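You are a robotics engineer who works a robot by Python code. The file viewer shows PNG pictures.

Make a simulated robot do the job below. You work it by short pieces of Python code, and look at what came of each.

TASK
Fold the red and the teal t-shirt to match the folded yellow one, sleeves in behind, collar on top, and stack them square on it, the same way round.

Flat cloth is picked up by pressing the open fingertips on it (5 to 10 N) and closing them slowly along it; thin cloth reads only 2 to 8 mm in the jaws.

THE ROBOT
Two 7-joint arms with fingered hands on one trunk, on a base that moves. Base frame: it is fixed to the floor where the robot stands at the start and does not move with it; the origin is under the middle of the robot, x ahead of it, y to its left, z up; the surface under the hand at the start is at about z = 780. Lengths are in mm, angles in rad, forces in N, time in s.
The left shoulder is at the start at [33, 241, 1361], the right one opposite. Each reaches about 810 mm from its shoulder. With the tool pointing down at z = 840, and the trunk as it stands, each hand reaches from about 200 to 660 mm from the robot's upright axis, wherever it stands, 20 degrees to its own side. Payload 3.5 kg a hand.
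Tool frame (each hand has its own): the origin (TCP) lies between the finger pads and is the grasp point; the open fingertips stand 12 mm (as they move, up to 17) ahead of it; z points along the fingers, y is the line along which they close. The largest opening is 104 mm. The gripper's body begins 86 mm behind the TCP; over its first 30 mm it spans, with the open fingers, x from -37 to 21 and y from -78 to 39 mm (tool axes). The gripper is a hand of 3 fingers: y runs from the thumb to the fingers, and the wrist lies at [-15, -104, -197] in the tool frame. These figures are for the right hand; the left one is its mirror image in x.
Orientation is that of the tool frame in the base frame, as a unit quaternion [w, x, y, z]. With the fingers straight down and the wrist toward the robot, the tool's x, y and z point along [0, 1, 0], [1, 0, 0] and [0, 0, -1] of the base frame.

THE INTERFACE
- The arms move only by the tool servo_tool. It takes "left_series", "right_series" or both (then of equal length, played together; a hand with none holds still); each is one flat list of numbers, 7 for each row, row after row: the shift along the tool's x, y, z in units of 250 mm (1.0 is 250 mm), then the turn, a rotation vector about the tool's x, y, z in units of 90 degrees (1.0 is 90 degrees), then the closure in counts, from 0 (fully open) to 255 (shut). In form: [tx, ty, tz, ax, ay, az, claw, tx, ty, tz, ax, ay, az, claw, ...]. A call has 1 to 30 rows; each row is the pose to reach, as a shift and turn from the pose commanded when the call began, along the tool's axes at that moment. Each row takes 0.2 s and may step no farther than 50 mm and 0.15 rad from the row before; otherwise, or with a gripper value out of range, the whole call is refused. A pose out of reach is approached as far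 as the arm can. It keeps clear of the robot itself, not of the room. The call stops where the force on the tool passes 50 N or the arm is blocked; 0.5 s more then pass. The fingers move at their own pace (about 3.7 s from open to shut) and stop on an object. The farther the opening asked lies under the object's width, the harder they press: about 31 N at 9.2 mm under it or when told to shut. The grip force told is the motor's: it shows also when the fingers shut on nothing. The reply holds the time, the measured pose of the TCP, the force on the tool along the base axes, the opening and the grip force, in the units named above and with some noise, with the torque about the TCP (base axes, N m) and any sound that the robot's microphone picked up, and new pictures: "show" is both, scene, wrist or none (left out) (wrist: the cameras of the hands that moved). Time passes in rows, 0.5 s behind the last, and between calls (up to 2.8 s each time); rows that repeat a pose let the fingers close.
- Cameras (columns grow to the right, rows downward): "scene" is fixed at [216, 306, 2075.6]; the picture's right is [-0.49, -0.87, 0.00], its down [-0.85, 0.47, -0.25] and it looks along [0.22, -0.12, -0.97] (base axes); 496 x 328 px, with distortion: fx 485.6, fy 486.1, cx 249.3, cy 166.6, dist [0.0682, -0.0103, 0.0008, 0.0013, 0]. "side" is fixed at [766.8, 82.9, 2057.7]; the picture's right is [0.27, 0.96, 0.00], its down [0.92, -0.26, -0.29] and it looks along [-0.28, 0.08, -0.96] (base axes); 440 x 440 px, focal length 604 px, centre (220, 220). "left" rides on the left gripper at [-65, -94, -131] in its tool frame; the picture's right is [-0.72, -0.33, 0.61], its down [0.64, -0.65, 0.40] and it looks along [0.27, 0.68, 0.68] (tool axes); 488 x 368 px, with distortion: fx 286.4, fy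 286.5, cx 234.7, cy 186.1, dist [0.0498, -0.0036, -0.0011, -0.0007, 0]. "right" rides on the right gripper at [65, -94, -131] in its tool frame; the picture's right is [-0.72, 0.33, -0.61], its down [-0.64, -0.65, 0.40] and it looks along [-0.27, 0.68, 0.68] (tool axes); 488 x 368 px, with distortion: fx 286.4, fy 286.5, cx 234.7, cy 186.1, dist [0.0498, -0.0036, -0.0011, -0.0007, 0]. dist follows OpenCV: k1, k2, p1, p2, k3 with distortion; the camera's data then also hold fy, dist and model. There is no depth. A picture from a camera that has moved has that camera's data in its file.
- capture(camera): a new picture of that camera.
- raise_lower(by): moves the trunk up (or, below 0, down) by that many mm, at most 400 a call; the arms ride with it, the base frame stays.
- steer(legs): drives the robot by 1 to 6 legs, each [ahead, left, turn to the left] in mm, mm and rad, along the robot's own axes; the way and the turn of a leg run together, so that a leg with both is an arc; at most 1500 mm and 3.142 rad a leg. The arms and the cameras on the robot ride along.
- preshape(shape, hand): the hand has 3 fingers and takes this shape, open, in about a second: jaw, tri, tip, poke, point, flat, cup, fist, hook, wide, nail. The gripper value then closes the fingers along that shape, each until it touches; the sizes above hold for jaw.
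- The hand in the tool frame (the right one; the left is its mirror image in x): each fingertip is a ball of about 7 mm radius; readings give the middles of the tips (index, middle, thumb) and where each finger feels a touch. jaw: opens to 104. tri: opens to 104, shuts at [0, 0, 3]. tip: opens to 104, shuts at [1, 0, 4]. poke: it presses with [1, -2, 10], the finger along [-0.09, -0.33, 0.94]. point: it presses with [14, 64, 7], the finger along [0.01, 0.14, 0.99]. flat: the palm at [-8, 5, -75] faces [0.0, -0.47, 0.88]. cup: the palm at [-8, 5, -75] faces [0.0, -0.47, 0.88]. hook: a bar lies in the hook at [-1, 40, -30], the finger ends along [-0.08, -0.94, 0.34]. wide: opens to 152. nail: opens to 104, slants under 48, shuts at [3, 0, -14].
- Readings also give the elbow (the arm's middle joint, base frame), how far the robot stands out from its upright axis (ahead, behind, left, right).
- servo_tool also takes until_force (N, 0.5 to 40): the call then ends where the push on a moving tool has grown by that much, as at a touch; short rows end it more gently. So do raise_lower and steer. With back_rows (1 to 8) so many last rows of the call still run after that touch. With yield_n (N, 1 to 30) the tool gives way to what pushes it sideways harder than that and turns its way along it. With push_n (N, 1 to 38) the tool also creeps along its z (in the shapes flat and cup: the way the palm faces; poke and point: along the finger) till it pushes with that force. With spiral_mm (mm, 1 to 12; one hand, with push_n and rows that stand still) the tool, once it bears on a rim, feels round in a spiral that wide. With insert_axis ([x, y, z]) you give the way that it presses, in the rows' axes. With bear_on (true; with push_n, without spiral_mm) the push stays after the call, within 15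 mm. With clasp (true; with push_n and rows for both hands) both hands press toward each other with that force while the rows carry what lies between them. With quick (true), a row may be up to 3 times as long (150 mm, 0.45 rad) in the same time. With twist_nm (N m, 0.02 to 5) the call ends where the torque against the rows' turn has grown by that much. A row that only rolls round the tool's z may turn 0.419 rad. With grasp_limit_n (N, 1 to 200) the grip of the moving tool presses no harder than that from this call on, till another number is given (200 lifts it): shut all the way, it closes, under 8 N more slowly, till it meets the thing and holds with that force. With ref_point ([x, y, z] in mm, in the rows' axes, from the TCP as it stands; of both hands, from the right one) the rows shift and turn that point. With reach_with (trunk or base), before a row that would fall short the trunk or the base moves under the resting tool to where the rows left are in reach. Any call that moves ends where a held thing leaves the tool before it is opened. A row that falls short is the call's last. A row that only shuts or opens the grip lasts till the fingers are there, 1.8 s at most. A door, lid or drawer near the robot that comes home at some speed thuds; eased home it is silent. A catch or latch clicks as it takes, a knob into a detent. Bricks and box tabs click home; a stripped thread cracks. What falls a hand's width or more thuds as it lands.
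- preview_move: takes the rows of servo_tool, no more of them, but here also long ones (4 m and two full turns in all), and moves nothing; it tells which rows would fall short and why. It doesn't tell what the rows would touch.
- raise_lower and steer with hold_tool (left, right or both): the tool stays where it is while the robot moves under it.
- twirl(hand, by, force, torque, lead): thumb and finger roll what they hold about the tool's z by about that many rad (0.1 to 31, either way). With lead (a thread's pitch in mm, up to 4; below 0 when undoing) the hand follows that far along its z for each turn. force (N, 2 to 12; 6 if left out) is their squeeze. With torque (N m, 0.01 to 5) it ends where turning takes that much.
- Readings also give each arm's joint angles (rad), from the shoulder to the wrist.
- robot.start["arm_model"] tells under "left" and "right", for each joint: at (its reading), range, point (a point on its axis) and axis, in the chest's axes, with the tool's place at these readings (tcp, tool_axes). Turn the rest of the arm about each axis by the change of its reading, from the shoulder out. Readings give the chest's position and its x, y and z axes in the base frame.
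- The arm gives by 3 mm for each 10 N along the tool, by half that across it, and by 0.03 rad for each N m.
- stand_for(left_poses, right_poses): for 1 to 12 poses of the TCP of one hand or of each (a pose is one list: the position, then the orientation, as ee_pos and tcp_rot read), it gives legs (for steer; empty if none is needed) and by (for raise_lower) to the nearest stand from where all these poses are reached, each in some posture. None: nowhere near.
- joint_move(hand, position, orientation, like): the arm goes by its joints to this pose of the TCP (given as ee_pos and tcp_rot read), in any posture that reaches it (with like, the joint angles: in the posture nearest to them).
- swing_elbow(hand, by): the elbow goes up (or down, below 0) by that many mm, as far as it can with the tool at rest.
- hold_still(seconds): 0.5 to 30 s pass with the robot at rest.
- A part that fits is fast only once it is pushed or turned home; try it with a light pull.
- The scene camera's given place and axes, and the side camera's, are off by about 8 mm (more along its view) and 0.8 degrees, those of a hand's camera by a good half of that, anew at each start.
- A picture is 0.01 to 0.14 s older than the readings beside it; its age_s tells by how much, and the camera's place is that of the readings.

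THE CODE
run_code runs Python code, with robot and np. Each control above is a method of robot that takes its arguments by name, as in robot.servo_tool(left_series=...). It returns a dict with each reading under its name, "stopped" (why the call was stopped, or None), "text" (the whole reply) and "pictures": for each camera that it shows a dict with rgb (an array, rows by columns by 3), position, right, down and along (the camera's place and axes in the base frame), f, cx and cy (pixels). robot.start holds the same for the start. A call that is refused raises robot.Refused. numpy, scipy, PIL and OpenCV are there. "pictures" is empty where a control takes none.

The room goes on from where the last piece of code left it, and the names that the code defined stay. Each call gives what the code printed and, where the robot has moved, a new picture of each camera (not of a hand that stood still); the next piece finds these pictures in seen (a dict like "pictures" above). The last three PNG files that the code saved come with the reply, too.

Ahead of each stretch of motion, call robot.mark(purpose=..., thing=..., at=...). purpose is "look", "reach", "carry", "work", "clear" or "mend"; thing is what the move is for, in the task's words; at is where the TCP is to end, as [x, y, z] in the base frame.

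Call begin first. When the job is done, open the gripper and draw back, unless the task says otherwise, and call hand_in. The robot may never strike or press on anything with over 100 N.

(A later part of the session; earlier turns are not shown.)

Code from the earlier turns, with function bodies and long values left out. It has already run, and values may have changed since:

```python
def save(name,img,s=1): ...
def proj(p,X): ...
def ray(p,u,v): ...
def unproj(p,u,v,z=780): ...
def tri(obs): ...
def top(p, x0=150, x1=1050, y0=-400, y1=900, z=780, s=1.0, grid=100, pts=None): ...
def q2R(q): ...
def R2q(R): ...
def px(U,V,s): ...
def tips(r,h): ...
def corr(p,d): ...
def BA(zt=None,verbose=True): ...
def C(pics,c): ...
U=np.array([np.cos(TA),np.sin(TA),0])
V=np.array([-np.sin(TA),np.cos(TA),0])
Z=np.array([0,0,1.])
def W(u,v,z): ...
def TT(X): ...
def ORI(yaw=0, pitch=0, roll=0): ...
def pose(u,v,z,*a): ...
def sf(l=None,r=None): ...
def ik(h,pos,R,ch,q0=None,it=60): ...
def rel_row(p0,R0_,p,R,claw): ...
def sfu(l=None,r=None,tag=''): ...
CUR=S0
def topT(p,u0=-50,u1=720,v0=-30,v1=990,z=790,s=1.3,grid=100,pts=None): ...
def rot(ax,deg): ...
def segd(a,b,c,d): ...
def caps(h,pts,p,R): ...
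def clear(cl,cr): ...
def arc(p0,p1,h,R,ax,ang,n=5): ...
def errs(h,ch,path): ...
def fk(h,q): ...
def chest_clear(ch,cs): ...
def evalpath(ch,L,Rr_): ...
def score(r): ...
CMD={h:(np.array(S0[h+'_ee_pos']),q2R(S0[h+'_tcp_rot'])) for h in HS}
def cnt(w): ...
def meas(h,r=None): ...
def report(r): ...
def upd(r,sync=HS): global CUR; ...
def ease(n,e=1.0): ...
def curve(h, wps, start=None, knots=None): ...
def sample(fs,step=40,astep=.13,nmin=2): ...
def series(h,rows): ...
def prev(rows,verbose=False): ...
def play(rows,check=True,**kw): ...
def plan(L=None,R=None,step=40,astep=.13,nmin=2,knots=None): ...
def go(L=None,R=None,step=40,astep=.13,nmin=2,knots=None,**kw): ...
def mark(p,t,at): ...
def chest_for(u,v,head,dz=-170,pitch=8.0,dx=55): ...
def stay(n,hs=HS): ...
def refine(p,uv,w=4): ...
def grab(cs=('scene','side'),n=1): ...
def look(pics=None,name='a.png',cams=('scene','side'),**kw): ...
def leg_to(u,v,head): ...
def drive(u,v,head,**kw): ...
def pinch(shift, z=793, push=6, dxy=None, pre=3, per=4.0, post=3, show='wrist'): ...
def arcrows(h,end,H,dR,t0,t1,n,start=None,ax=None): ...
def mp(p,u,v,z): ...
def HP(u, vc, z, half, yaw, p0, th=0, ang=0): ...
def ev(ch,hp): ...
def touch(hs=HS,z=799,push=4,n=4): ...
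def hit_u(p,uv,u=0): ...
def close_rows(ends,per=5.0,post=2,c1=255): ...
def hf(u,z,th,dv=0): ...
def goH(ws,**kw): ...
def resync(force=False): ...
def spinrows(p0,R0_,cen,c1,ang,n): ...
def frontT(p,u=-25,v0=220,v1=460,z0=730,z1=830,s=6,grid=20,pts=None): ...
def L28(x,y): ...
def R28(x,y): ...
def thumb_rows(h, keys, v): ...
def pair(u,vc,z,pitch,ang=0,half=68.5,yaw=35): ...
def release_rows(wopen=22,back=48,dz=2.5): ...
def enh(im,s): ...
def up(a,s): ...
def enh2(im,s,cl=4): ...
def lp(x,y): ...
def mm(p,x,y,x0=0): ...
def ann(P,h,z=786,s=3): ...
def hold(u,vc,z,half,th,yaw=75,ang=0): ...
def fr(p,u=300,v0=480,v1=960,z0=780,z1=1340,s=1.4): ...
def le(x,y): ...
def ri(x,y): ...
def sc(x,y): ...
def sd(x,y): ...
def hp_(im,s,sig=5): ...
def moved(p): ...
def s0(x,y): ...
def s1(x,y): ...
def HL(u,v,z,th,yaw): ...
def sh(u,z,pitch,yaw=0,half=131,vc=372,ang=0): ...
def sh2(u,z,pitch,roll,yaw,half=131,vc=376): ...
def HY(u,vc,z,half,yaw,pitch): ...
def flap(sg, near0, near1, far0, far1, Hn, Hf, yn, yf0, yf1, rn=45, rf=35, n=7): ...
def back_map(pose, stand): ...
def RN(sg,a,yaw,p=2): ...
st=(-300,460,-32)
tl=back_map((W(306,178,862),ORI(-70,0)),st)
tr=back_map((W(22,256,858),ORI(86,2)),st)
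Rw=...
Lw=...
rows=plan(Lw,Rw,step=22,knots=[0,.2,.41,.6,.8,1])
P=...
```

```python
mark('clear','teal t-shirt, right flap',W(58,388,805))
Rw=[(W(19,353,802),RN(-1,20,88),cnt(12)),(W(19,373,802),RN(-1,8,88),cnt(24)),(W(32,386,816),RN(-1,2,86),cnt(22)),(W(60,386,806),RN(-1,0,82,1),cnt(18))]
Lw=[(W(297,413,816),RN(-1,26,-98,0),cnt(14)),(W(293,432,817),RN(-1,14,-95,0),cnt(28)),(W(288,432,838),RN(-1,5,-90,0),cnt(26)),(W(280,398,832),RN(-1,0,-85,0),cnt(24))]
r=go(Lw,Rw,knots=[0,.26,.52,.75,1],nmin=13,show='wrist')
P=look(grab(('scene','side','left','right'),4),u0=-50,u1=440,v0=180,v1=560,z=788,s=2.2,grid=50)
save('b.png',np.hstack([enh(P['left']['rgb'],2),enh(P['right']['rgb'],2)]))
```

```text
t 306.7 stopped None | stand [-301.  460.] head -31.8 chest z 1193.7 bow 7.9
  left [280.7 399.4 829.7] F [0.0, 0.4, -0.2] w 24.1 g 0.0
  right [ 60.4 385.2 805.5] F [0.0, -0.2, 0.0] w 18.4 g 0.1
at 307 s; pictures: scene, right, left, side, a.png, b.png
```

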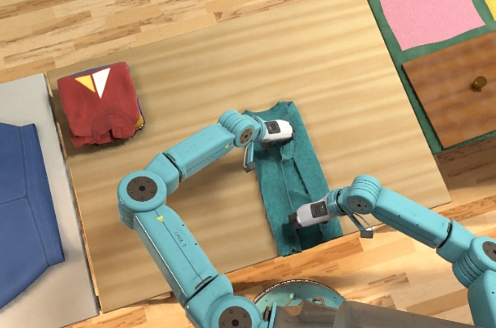

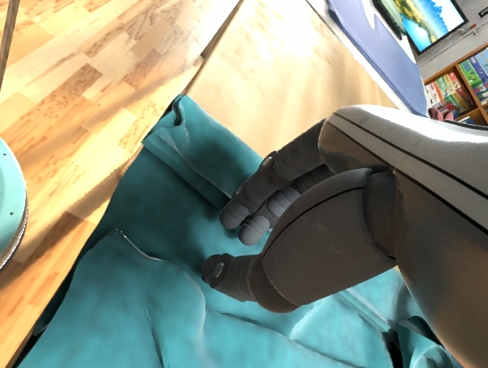

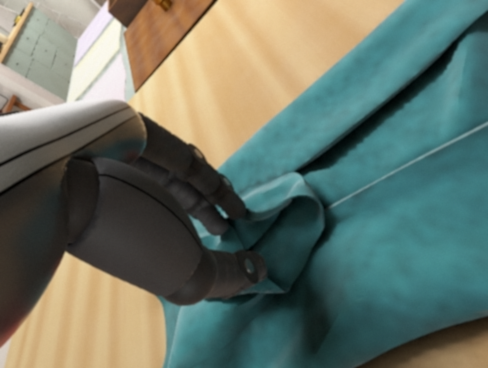

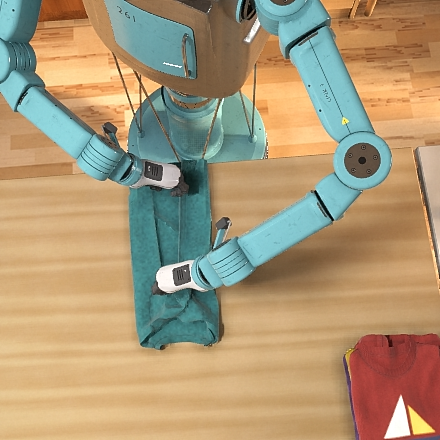

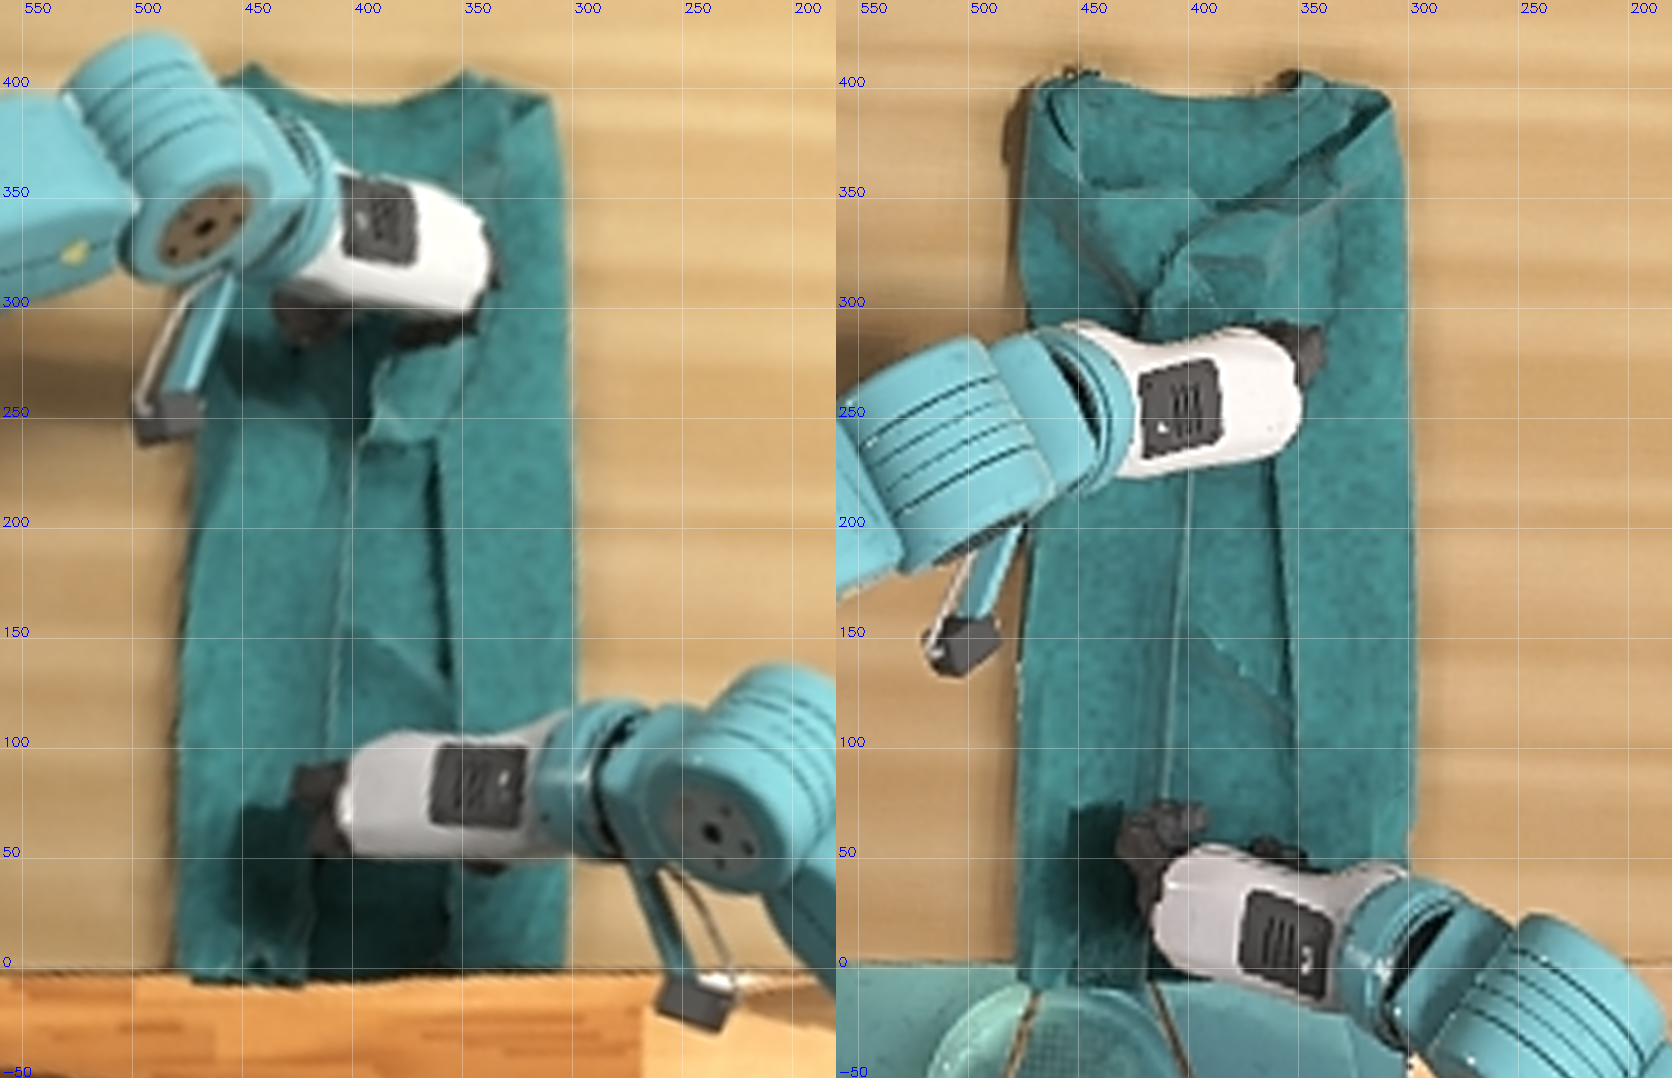

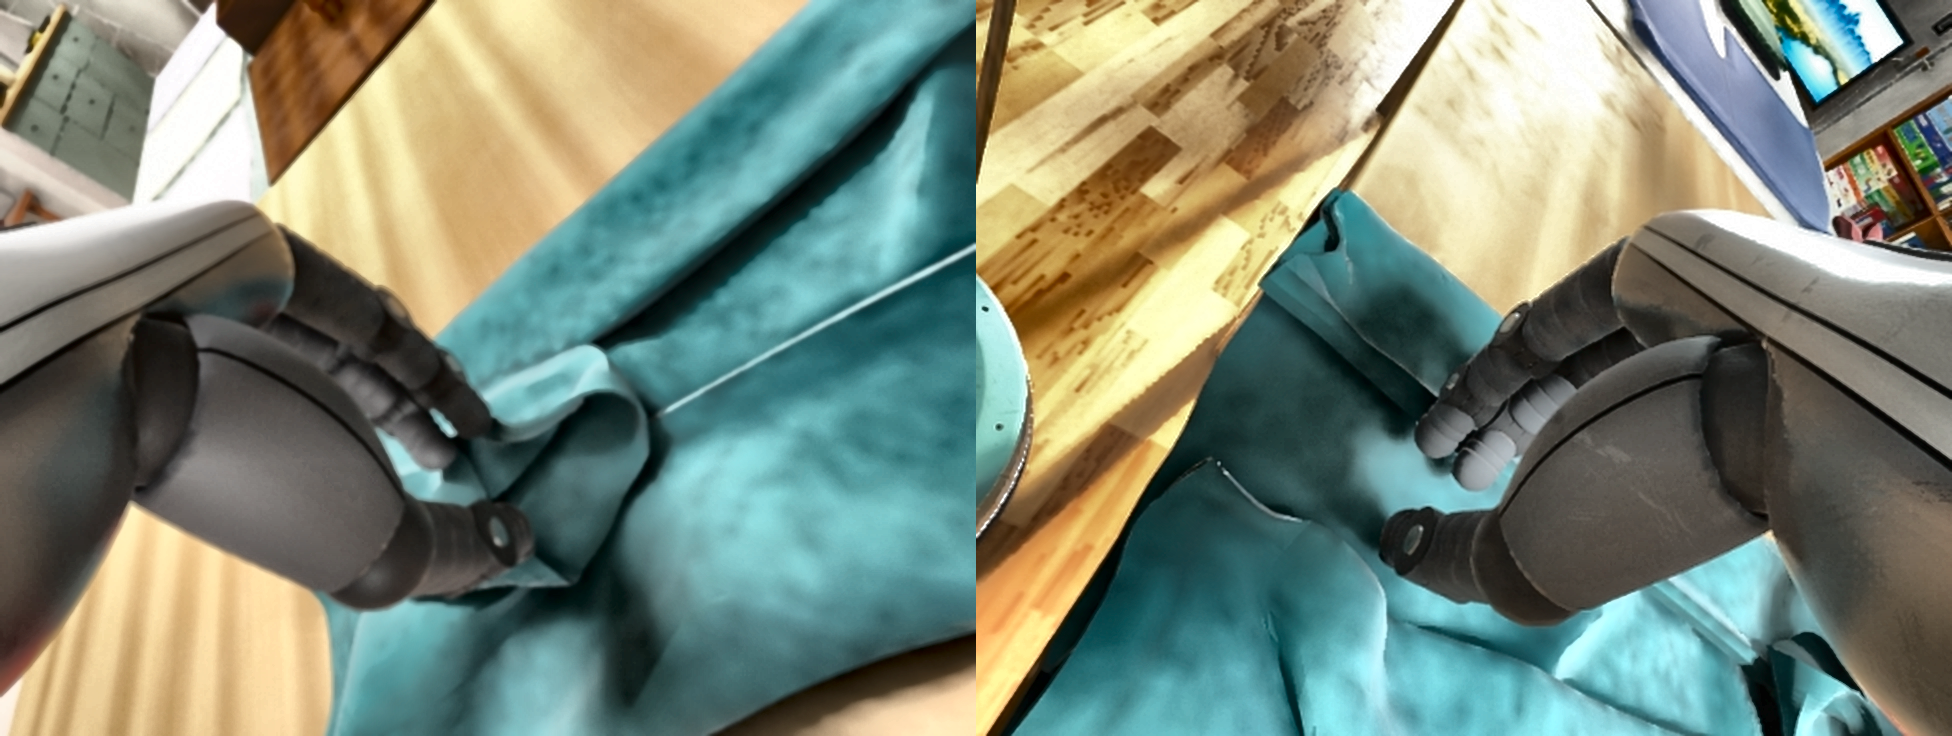

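```python
mark('work','teal t-shirt, slide the hem over the table edge',W(30,386,794))
r=go([(W(272,402,806),)],[(W(60,386,796),)],step=7)
r=play(stay(4),check=False,push_n=3.5)
pl,pr=CMD['left'][0],CMD['right'][0]
r=go([(pl-U*25,)],[(pr-U*30,)],step=7,push_n=3.5,show='wrist')
P=look(grab(('scene','side','left','right'),4),u0=-70,u1=420,v0=180,v1=560,z=788,s=2.2,grid=50)
```

```text
t 308.5 stopped None | stand [-301.  460.] head -31.8 chest z 1193.7 bow 7.9
  left [272.6 403.5 803.8] F [0.1, -0.6, 1.1] w 24.1 g 0.1
  right [ 60.3 385.  794.9] F [-0.1, -0.4, 0.5] w 18.4 g 0.1
t 309.5 stopped None | stand [-301.  460.] head -31.8 chest z 1193.8 bow 7.9
  left [272.8 403.5 802.1] F [0.1, -0.4, 2.0] w 24.8 g 0.1
  right [ 60.3 385.  793.8] F [-0.8, -1.0, 4.2] w 18.4 g 0.0
   > left_mean force: [0.02, -0.47, 1.41]
   > right_mean force: [-0.38, -0.81, 2.24]
t 311.5 stopped None | stand [-301.  460.] head -31.8 chest z 1193.8 bow 7.9
  left [247.9 403.2 801. ] F [0.5, -0.6, 2.8] w 23.0 g 0.0
  right [ 31.  384.8 793.6] F [1.6, 0.0, 5.7] w 17.3 g 0.0
at 312 s; pictures: scene, right, left, side, a.png
```

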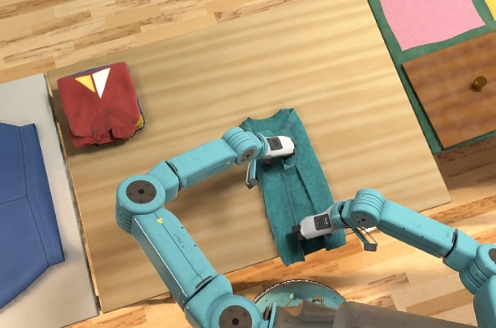

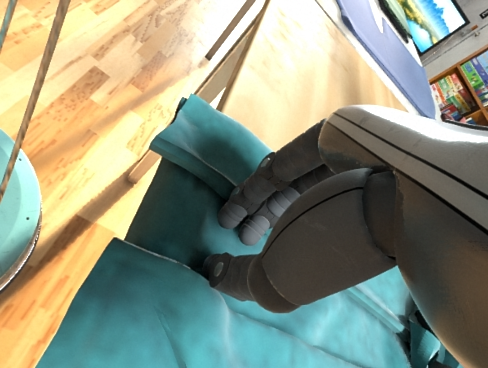

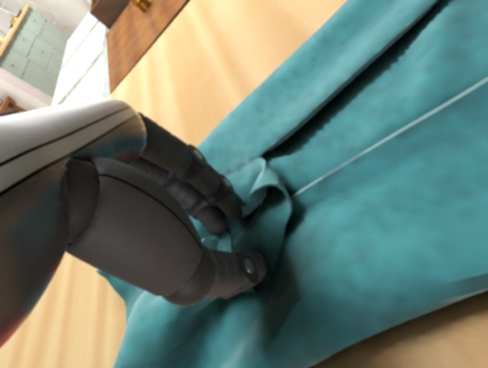

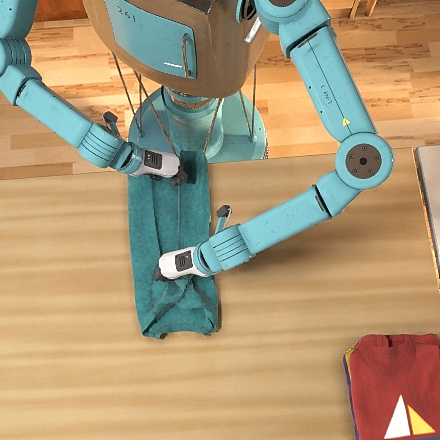

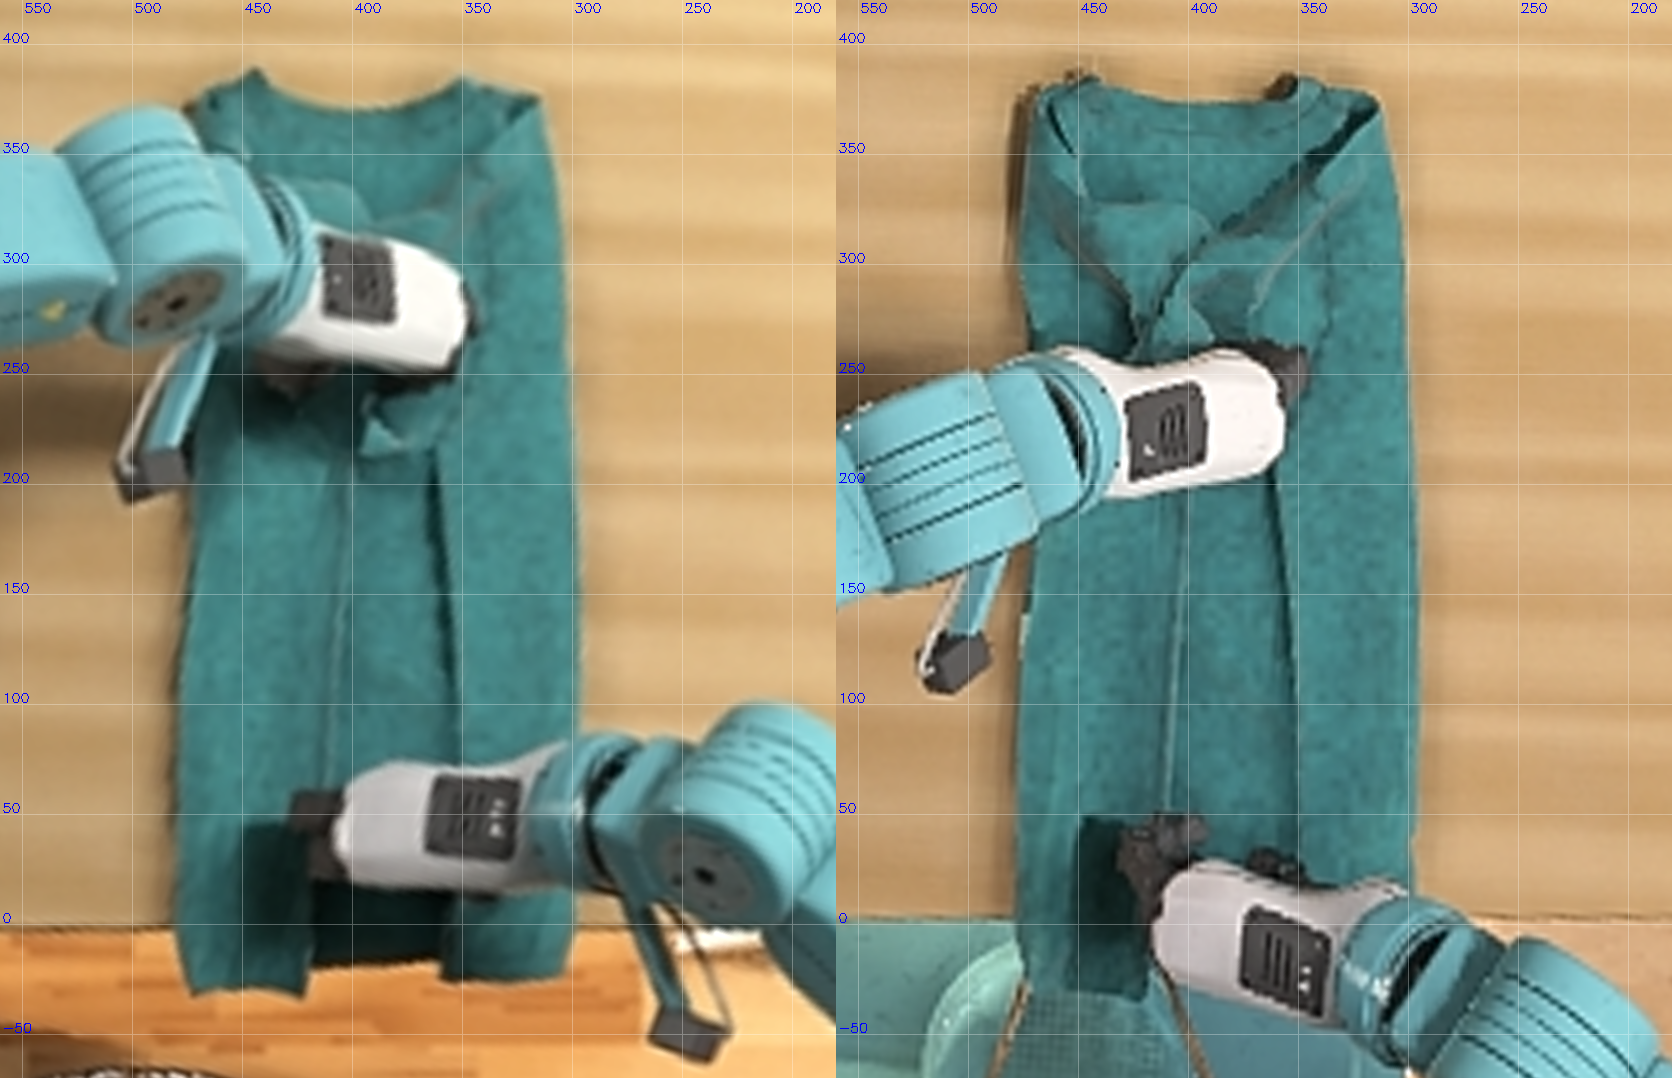

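```python
VC=391
def hp2(u,z,pitch,yaw,half=67,vc=None):
    c=W(u,vc or VC,z)
    return {'left':(c+V*half,ORI(-yaw,pitch)),'right':(c-V*half,ORI(yaw,pitch))}
for us in(-300,-280,-260):
    ch=chest_for(us,VC,0)
    print(us,[ev(ch,[w]*3) for w in(hp2(362,793,-4,22),hp2(362,793,-4,26),hp2(335,845,2,26),hp2(235,930,25,30))])
ch=chest_for(-405,VC,0)
print([ev(ch,[w]*3) for w in(hp2(120,930,25,30),hp2(110,930,25,30),hp2(60,880,42,33),hp2(10,835,54,35),hp2(-18,812,60,35),hp2(-60,780,60,35))])
st=(-285,VC,0); w=hp2(360,850,-4,25)
tl=back_map(w['left'],st); tr=back_map(w['right'],st); print(TT(tl[0]).round(),TT(tr[0]).round())
```

```text
-300 [(0, 37, 114, 558, np.float64(0.44)), (0, 51, 116, 560, np.float64(0.44)), (0, 64, 134, 503, np.float64(0.61)), (0, 88, 120, 345, np.float64(0.44))]
-280 [(0, 37, 117, 540, np.float64(0.5)), (0, 51, 120, 542, np.float64(0.51)), (0, 64, 136, 484, np.float64(0.65)), (0, 88, 108, 327, np.float64(0.36))]
-260 [(0, 37, 119, 522, np.float64(0.55)), (0, 51, 122, 524, np.float64(0.56)), (0, 64, 138, 466, np.float64(0.68)), (0, 88, 93, 309, np.float64(0.29))]
[(0, 88, 114, 336, np.float64(0.4)), (0, 88, 108, 327, np.float64(0.36)), (0, 91, 71, 325, np.float64(0.35)), (0, 93, 37, 365, np.float64(0.52)), (0, 94, 16, 395, np.float64(0.38)), (0, 94, -3, 413, np.float64(0.31))]
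[282. 177. 850.] [212.  63. 850.]
at 312 s; pictures: none, as the robot has not moved
```

```python
pl,pr=meas('left')[0],meas('right')[0]
Lw=[(pl+Z*32,None,cnt(24)),(W(275,290,868),ORI(-68,-2),cnt(28)),(tl[0]+Z*8,tl[1],cnt(29))]
Rw=[(pr+Z*32,None,cnt(20)),(W(115,215,868),ORI(42,-2),cnt(26)),(tr[0]+Z*8,tr[1],cnt(29))]
rows=plan(Lw,Rw,step=42,astep=.145,knots=[0,.16,.58,1]); print(len(rows['left']))
print(evalpath(chest_for(-301,460,-31.8),[x[:2] for x in rows['left']],[x[:2] for x in rows['right']]))
if prev(rows,True):
    mark('reach','teal t-shirt, shoulder corners',W(362,458,793))
    r=play(rows,check=False); r=drive(*st)
    w=hp2(363,822,-4,25)
    r=goH([w],step=20,show='wrist')
    P=grab(('scene','side','left','right'),4)
    save('a.png',ann(P,'left')); save('b.png',ann(P,'right'))
```

```text
17
(0, 48, 80, 524, np.float64(0.51))
PREVIEW left hand would fall short: row 16, 17 (row 16: joint 5, 7 at its end (1 is at the shoulder); short by 6.0 mm and 0.017 rad; another posture of the arm reaches the last pose; with reach_with the robot looks for a place from which the rows are in reach)
left fingertips at the last pose, as now bent (base frame): [[477.0, -175.0, 851.0], [492.0, -167.0, 852.0], [467.0, -136.0, 856.0]]
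right fingertips at the last pose, as now bent (base frame): [[401.0, -251.0, 852.0], [395.0, -268.0, 853.0], [367.0, -248.0, 856.0]]
at 312 s; pictures: scene, side
```

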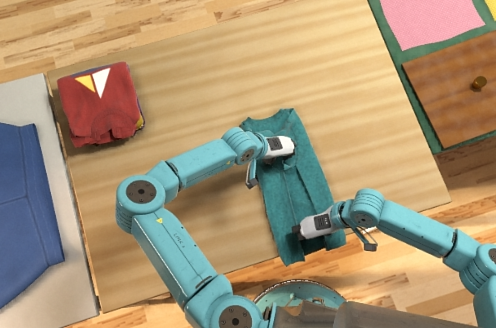

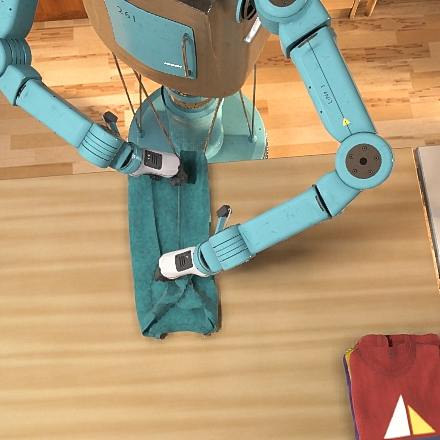

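```python
print(np.round(CUR['left_joint angles'],2),np.round(CUR['right_joint angles'],2))
ch=chest_for(-301,460,-31.8)
q=np.array(CUR['left_joint angles'])
for x in rows['left'][::2]:
    q,e,a=ik('left',x[0],x[1],ch,q,100); print(q.round(2),round(e,1),TT(a[3]).round())
q,e,a=ik('left',*rows['left'][-1][:2],ch,None,200); print('default',q.round(2),e,TT(a[3]).round())
q,e,a=ik('left',*rows['left'][4][:2],ch,None,200); print('default row4',q.round(2),e,TT(a[3]).round())
```

```text
[ 1.38  1.01 -1.78  1.66 -1.55  0.49  2.75] [ 1.03  0.12 -1.45  1.56  1.31 -1.05 -0.71]
[ 1.4   1.02 -1.78  1.7  -1.59  0.5   2.8 ] 0.3 [ 162.  741. 1127.]
[ 1.45  1.05 -1.77  1.75 -1.59  0.54  2.83] 0.0 [ 162.  748. 1137.]
[ 1.22  1.04 -1.41  1.78 -1.77  0.73  2.98] 0.4 [ 153.  751. 1109.]
[ 0.77  0.7  -0.64  1.73 -2.12  1.2   2.98] 0.3 [ 121.  695. 1007.]
[ 0.76  0.39 -0.44  1.61 -2.4   1.4   2.96] 0.0 [102. 617. 973.]
[ 0.81  0.23 -0.4   1.49 -2.57  1.42  2.98] 0.0 [ 93. 568. 972.]
[ 0.85  0.07 -0.34  1.35 -2.74  1.42  2.98] 0.1 [ 81. 521. 978.]
[ 0.92 -0.05 -0.3   1.17 -2.84  1.35  2.98] 5.8 [ 74. 484. 994.]
[ 0.96 -0.07 -0.3   1.07 -2.84  1.31  2.98] 11.6 [  76.  473. 1005.]
default [ 1.08  0.13 -0.76  1.1   0.58 -1.21  0.17] 0.05836173279419008 [ 117.  507. 1027.]
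default row4 [ 0.65  0.81 -0.59  1.78  1.14 -1.14 -0.32] 0.009712843420230682 [ 108.  735. 1010.]
at 312 s; pictures: none, as the robot has not moved
```

```python
w=hp2(350,880,-2,25,half=92); tl=back_map(w['left'],st); tr=back_map(w['right'],st)
Lw=[(pl+Z*32,None,cnt(25)),(W(255,385,882),ORI(-82,0),cnt(29))]
Rw=[(pr+Z*32,None,cnt(20)),(W(110,210,872),ORI(42,-2),cnt(26)),(tr[0],tr[1],cnt(29))]
rows=sample({'left':curve('left',Lw,knots=[0,.3,1]),'right':curve('right',Rw,knots=[0,.16,.58,1])},42,.145); print(len(rows['left']))
if prev(rows,True):
    mark('reach','teal t-shirt, shoulder corners',W(362,458,793))
    r=play(rows,check=False)
    q,e,a=ik('left',*tl,ch,[1.1,.25,-.9,1.2,.65,-1.15,.2],200); print(q.round(2),e)
    r=upd(robot.joint_move(hand='left',position=tl[0].tolist(),orientation=[float(x) for x in R2q(tl[1])],like=q.tolist()),['left'])
    print(np.round(CUR['left_joint angles'],2))
    r=drive(*st)
    r=goH([hp2(363,822,-4,25)],step=20,show='wrist')
    P=grab(('scene','side','left','right'),4)
    save('a.png',ann(P,'left')); save('b.png',ann(P,'right'))
```

```text
18
PREVIEW every row is in reach
left fingertips at the last pose, as now bent (base frame): [[480.0, 36.0, 876.0], [497.0, 36.0, 877.0], [487.0, 75.0, 878.0]]
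right fingertips at the last pose, as now bent (base frame): [[376.0, -263.0, 874.0], [371.0, -280.0, 875.0], [343.0, -260.0, 877.0]]
t 315.6 stopped None | stand [-301.  460.] head -31.8 chest z 1194.1 bow 7.9
  left [255.2 384.9 880.8] F [0.2, 0.5, -0.3] w 27.4 g 0.0
  right [189.   46.7 880. ] F [-0.4, 0.3, -0.1] w 27.7 g 0.1
[ 1.09  0.29 -0.86  1.29  0.69 -1.22  0.26] 0.006182760786499884
t 319.2 stopped None | stand [-301.  460.] head -31.8 chest z 1194.2 bow 7.9
  left [286.9 203.  879.6] F [-0.3, -0.2, -0.4] w 27.4 g 0.0
  right [189.   47.  879.5] F [0.2, -0.5, -0.3] w 27.7 g 0.0
[ 1.09  0.27 -0.83  1.24  0.68 -1.21  0.22]
t 321.2 stopped None | stand [-284.  393.] head -0.9 chest z 1194.3 bow 7.9
  left [350.3 475.  880.1] F [0.0, 0.6, -0.4] w 27.4 g 0.1
  right [347.4 290.6 880. ] F [0.0, 0.1, -0.4] w 27.7 g 0.0
t 322.9 stopped None | stand [-284.  393.] head -0.9 chest z 1194.3 bow 7.9
  left [363.2 457.8 822.5] F [-0.4, 0.4, 0.2] w 27.4 g 0.1
  right [363.3 323.8 822.2] F [-0.6, -0.6, 0.1] w 27.7 g 0.1
at 323 s; pictures: scene, right, left, side, a.png, b.png
```

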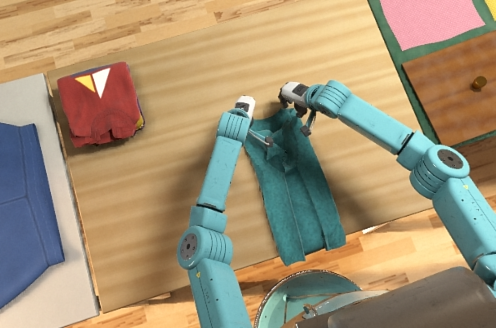

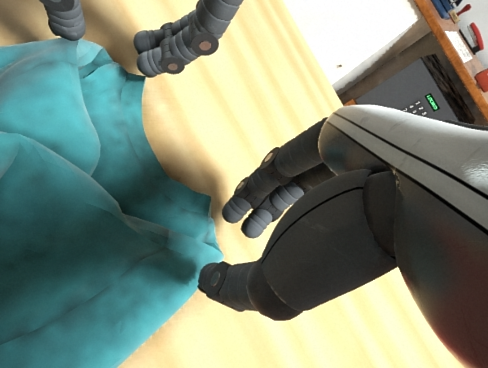

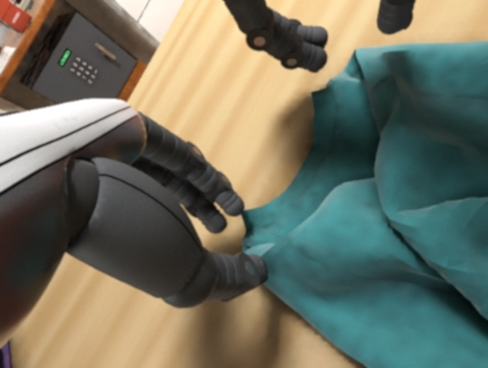

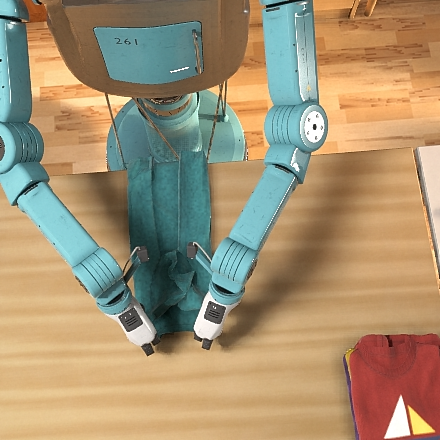

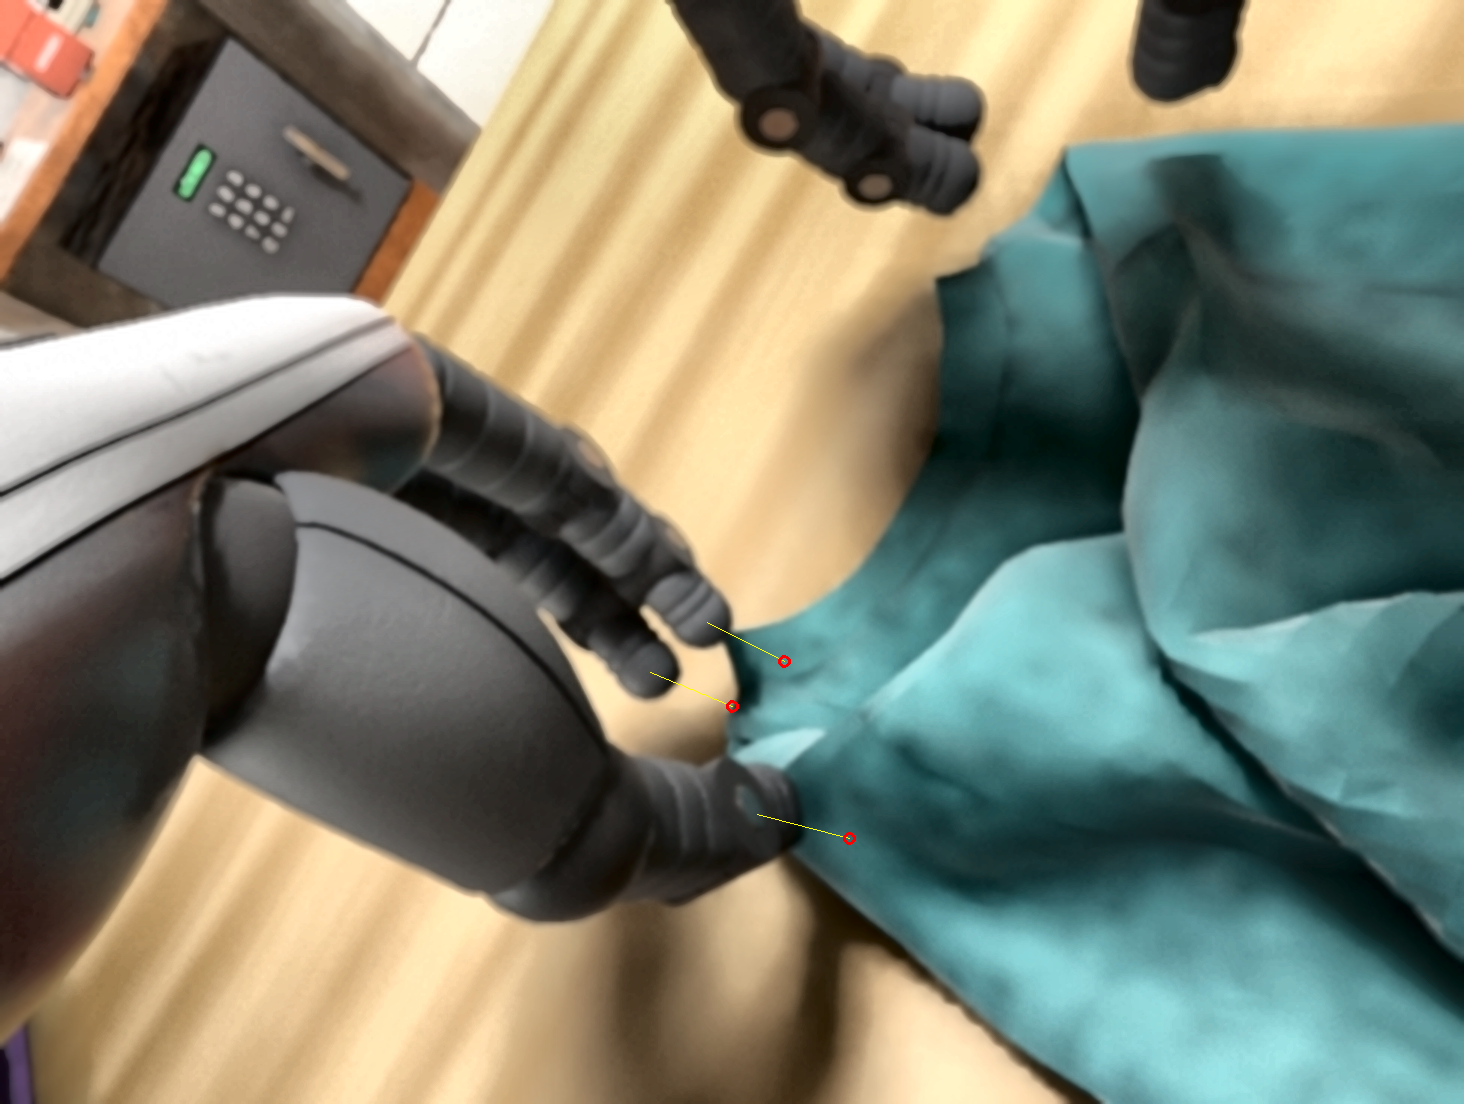

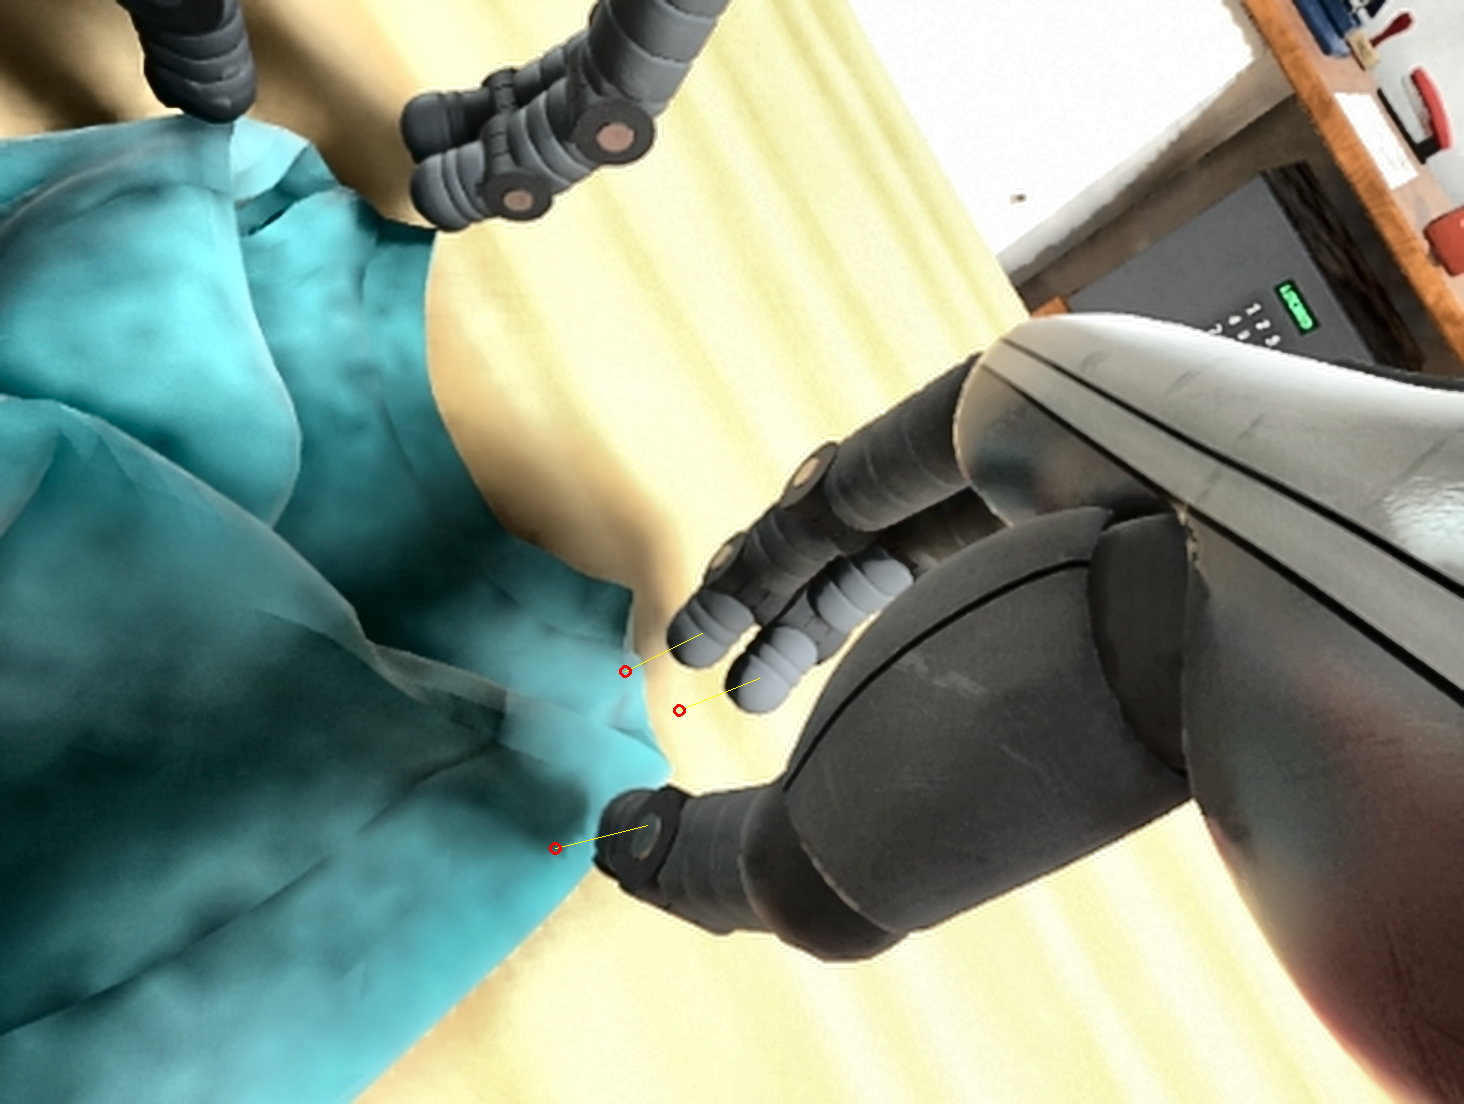

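```python
Lw=[(W(369,461,812),ORI(-18,-4)),(W(369,461,799),ORI(-18,-4))]; Rw=[(W(366,323,812),ORI(22,-4)),(W(366,323,799),ORI(22,-4))]
print(evalpath(chest_for(-284,393,-.9),Lw,Rw))
r=go(Lw,Rw,step=9)
r=pinch({'left':-12,'right':-12},z=795)
P=look(grab(('scene','side','left','right'),4),u0=-70,u1=420,v0=200,v1=580,z=788,s=2.2,grid=50)
save('b.png',np.hstack([enh(P['left']['rgb'],2),enh(P['right']['rgb'],2)]))
```

```text
(0, 34, 118, 548, np.float64(0.48))
t 324.7 stopped None | stand [-284.  393.] head -0.9 chest z 1194.3 bow 7.9
  left [369.4 461.3 798.8] F [0.4, -0.1, 0.4] w 27.4 g 0.1
  right [366.  323.2 798.9] F [-0.1, -0.3, -0.3] w 27.7 g 0.0
t 325.5 stopped None | stand [-284.  393.] head -0.9 chest z 1194.3 bow 7.9
  left [369.1 460.5 795.2] F [0.2, 0.1, 0.4] w 27.7 g 0.0
  right [366.  322.7 795.3] F [-0.5, -0.6, 0.3] w 28.1 g 0.0
t 328.9 stopped None | stand [-284.  393.] head -0.9 chest z 1194.4 bow 7.8
  left [358.3 464.1 792.9] F [2.0, 0.2, 7.9] w 1.8 g 31.0
  right [356.1 318.7 792.5] F [1.8, -0.4, 6.1] w 5.0 g 30.8
   > left_mean force: [1.93, 0.24, 6.93]
   > left_touch: [[-8.1, 10.9, 12.1], -, -]
   > right_mean force: [1.64, -1.04, 6.84]
   > right_touch: [[9.4, 10.0, 12.2], -, -]
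at 329 s; pictures: scene, right, left, side, a.png, b.png
```

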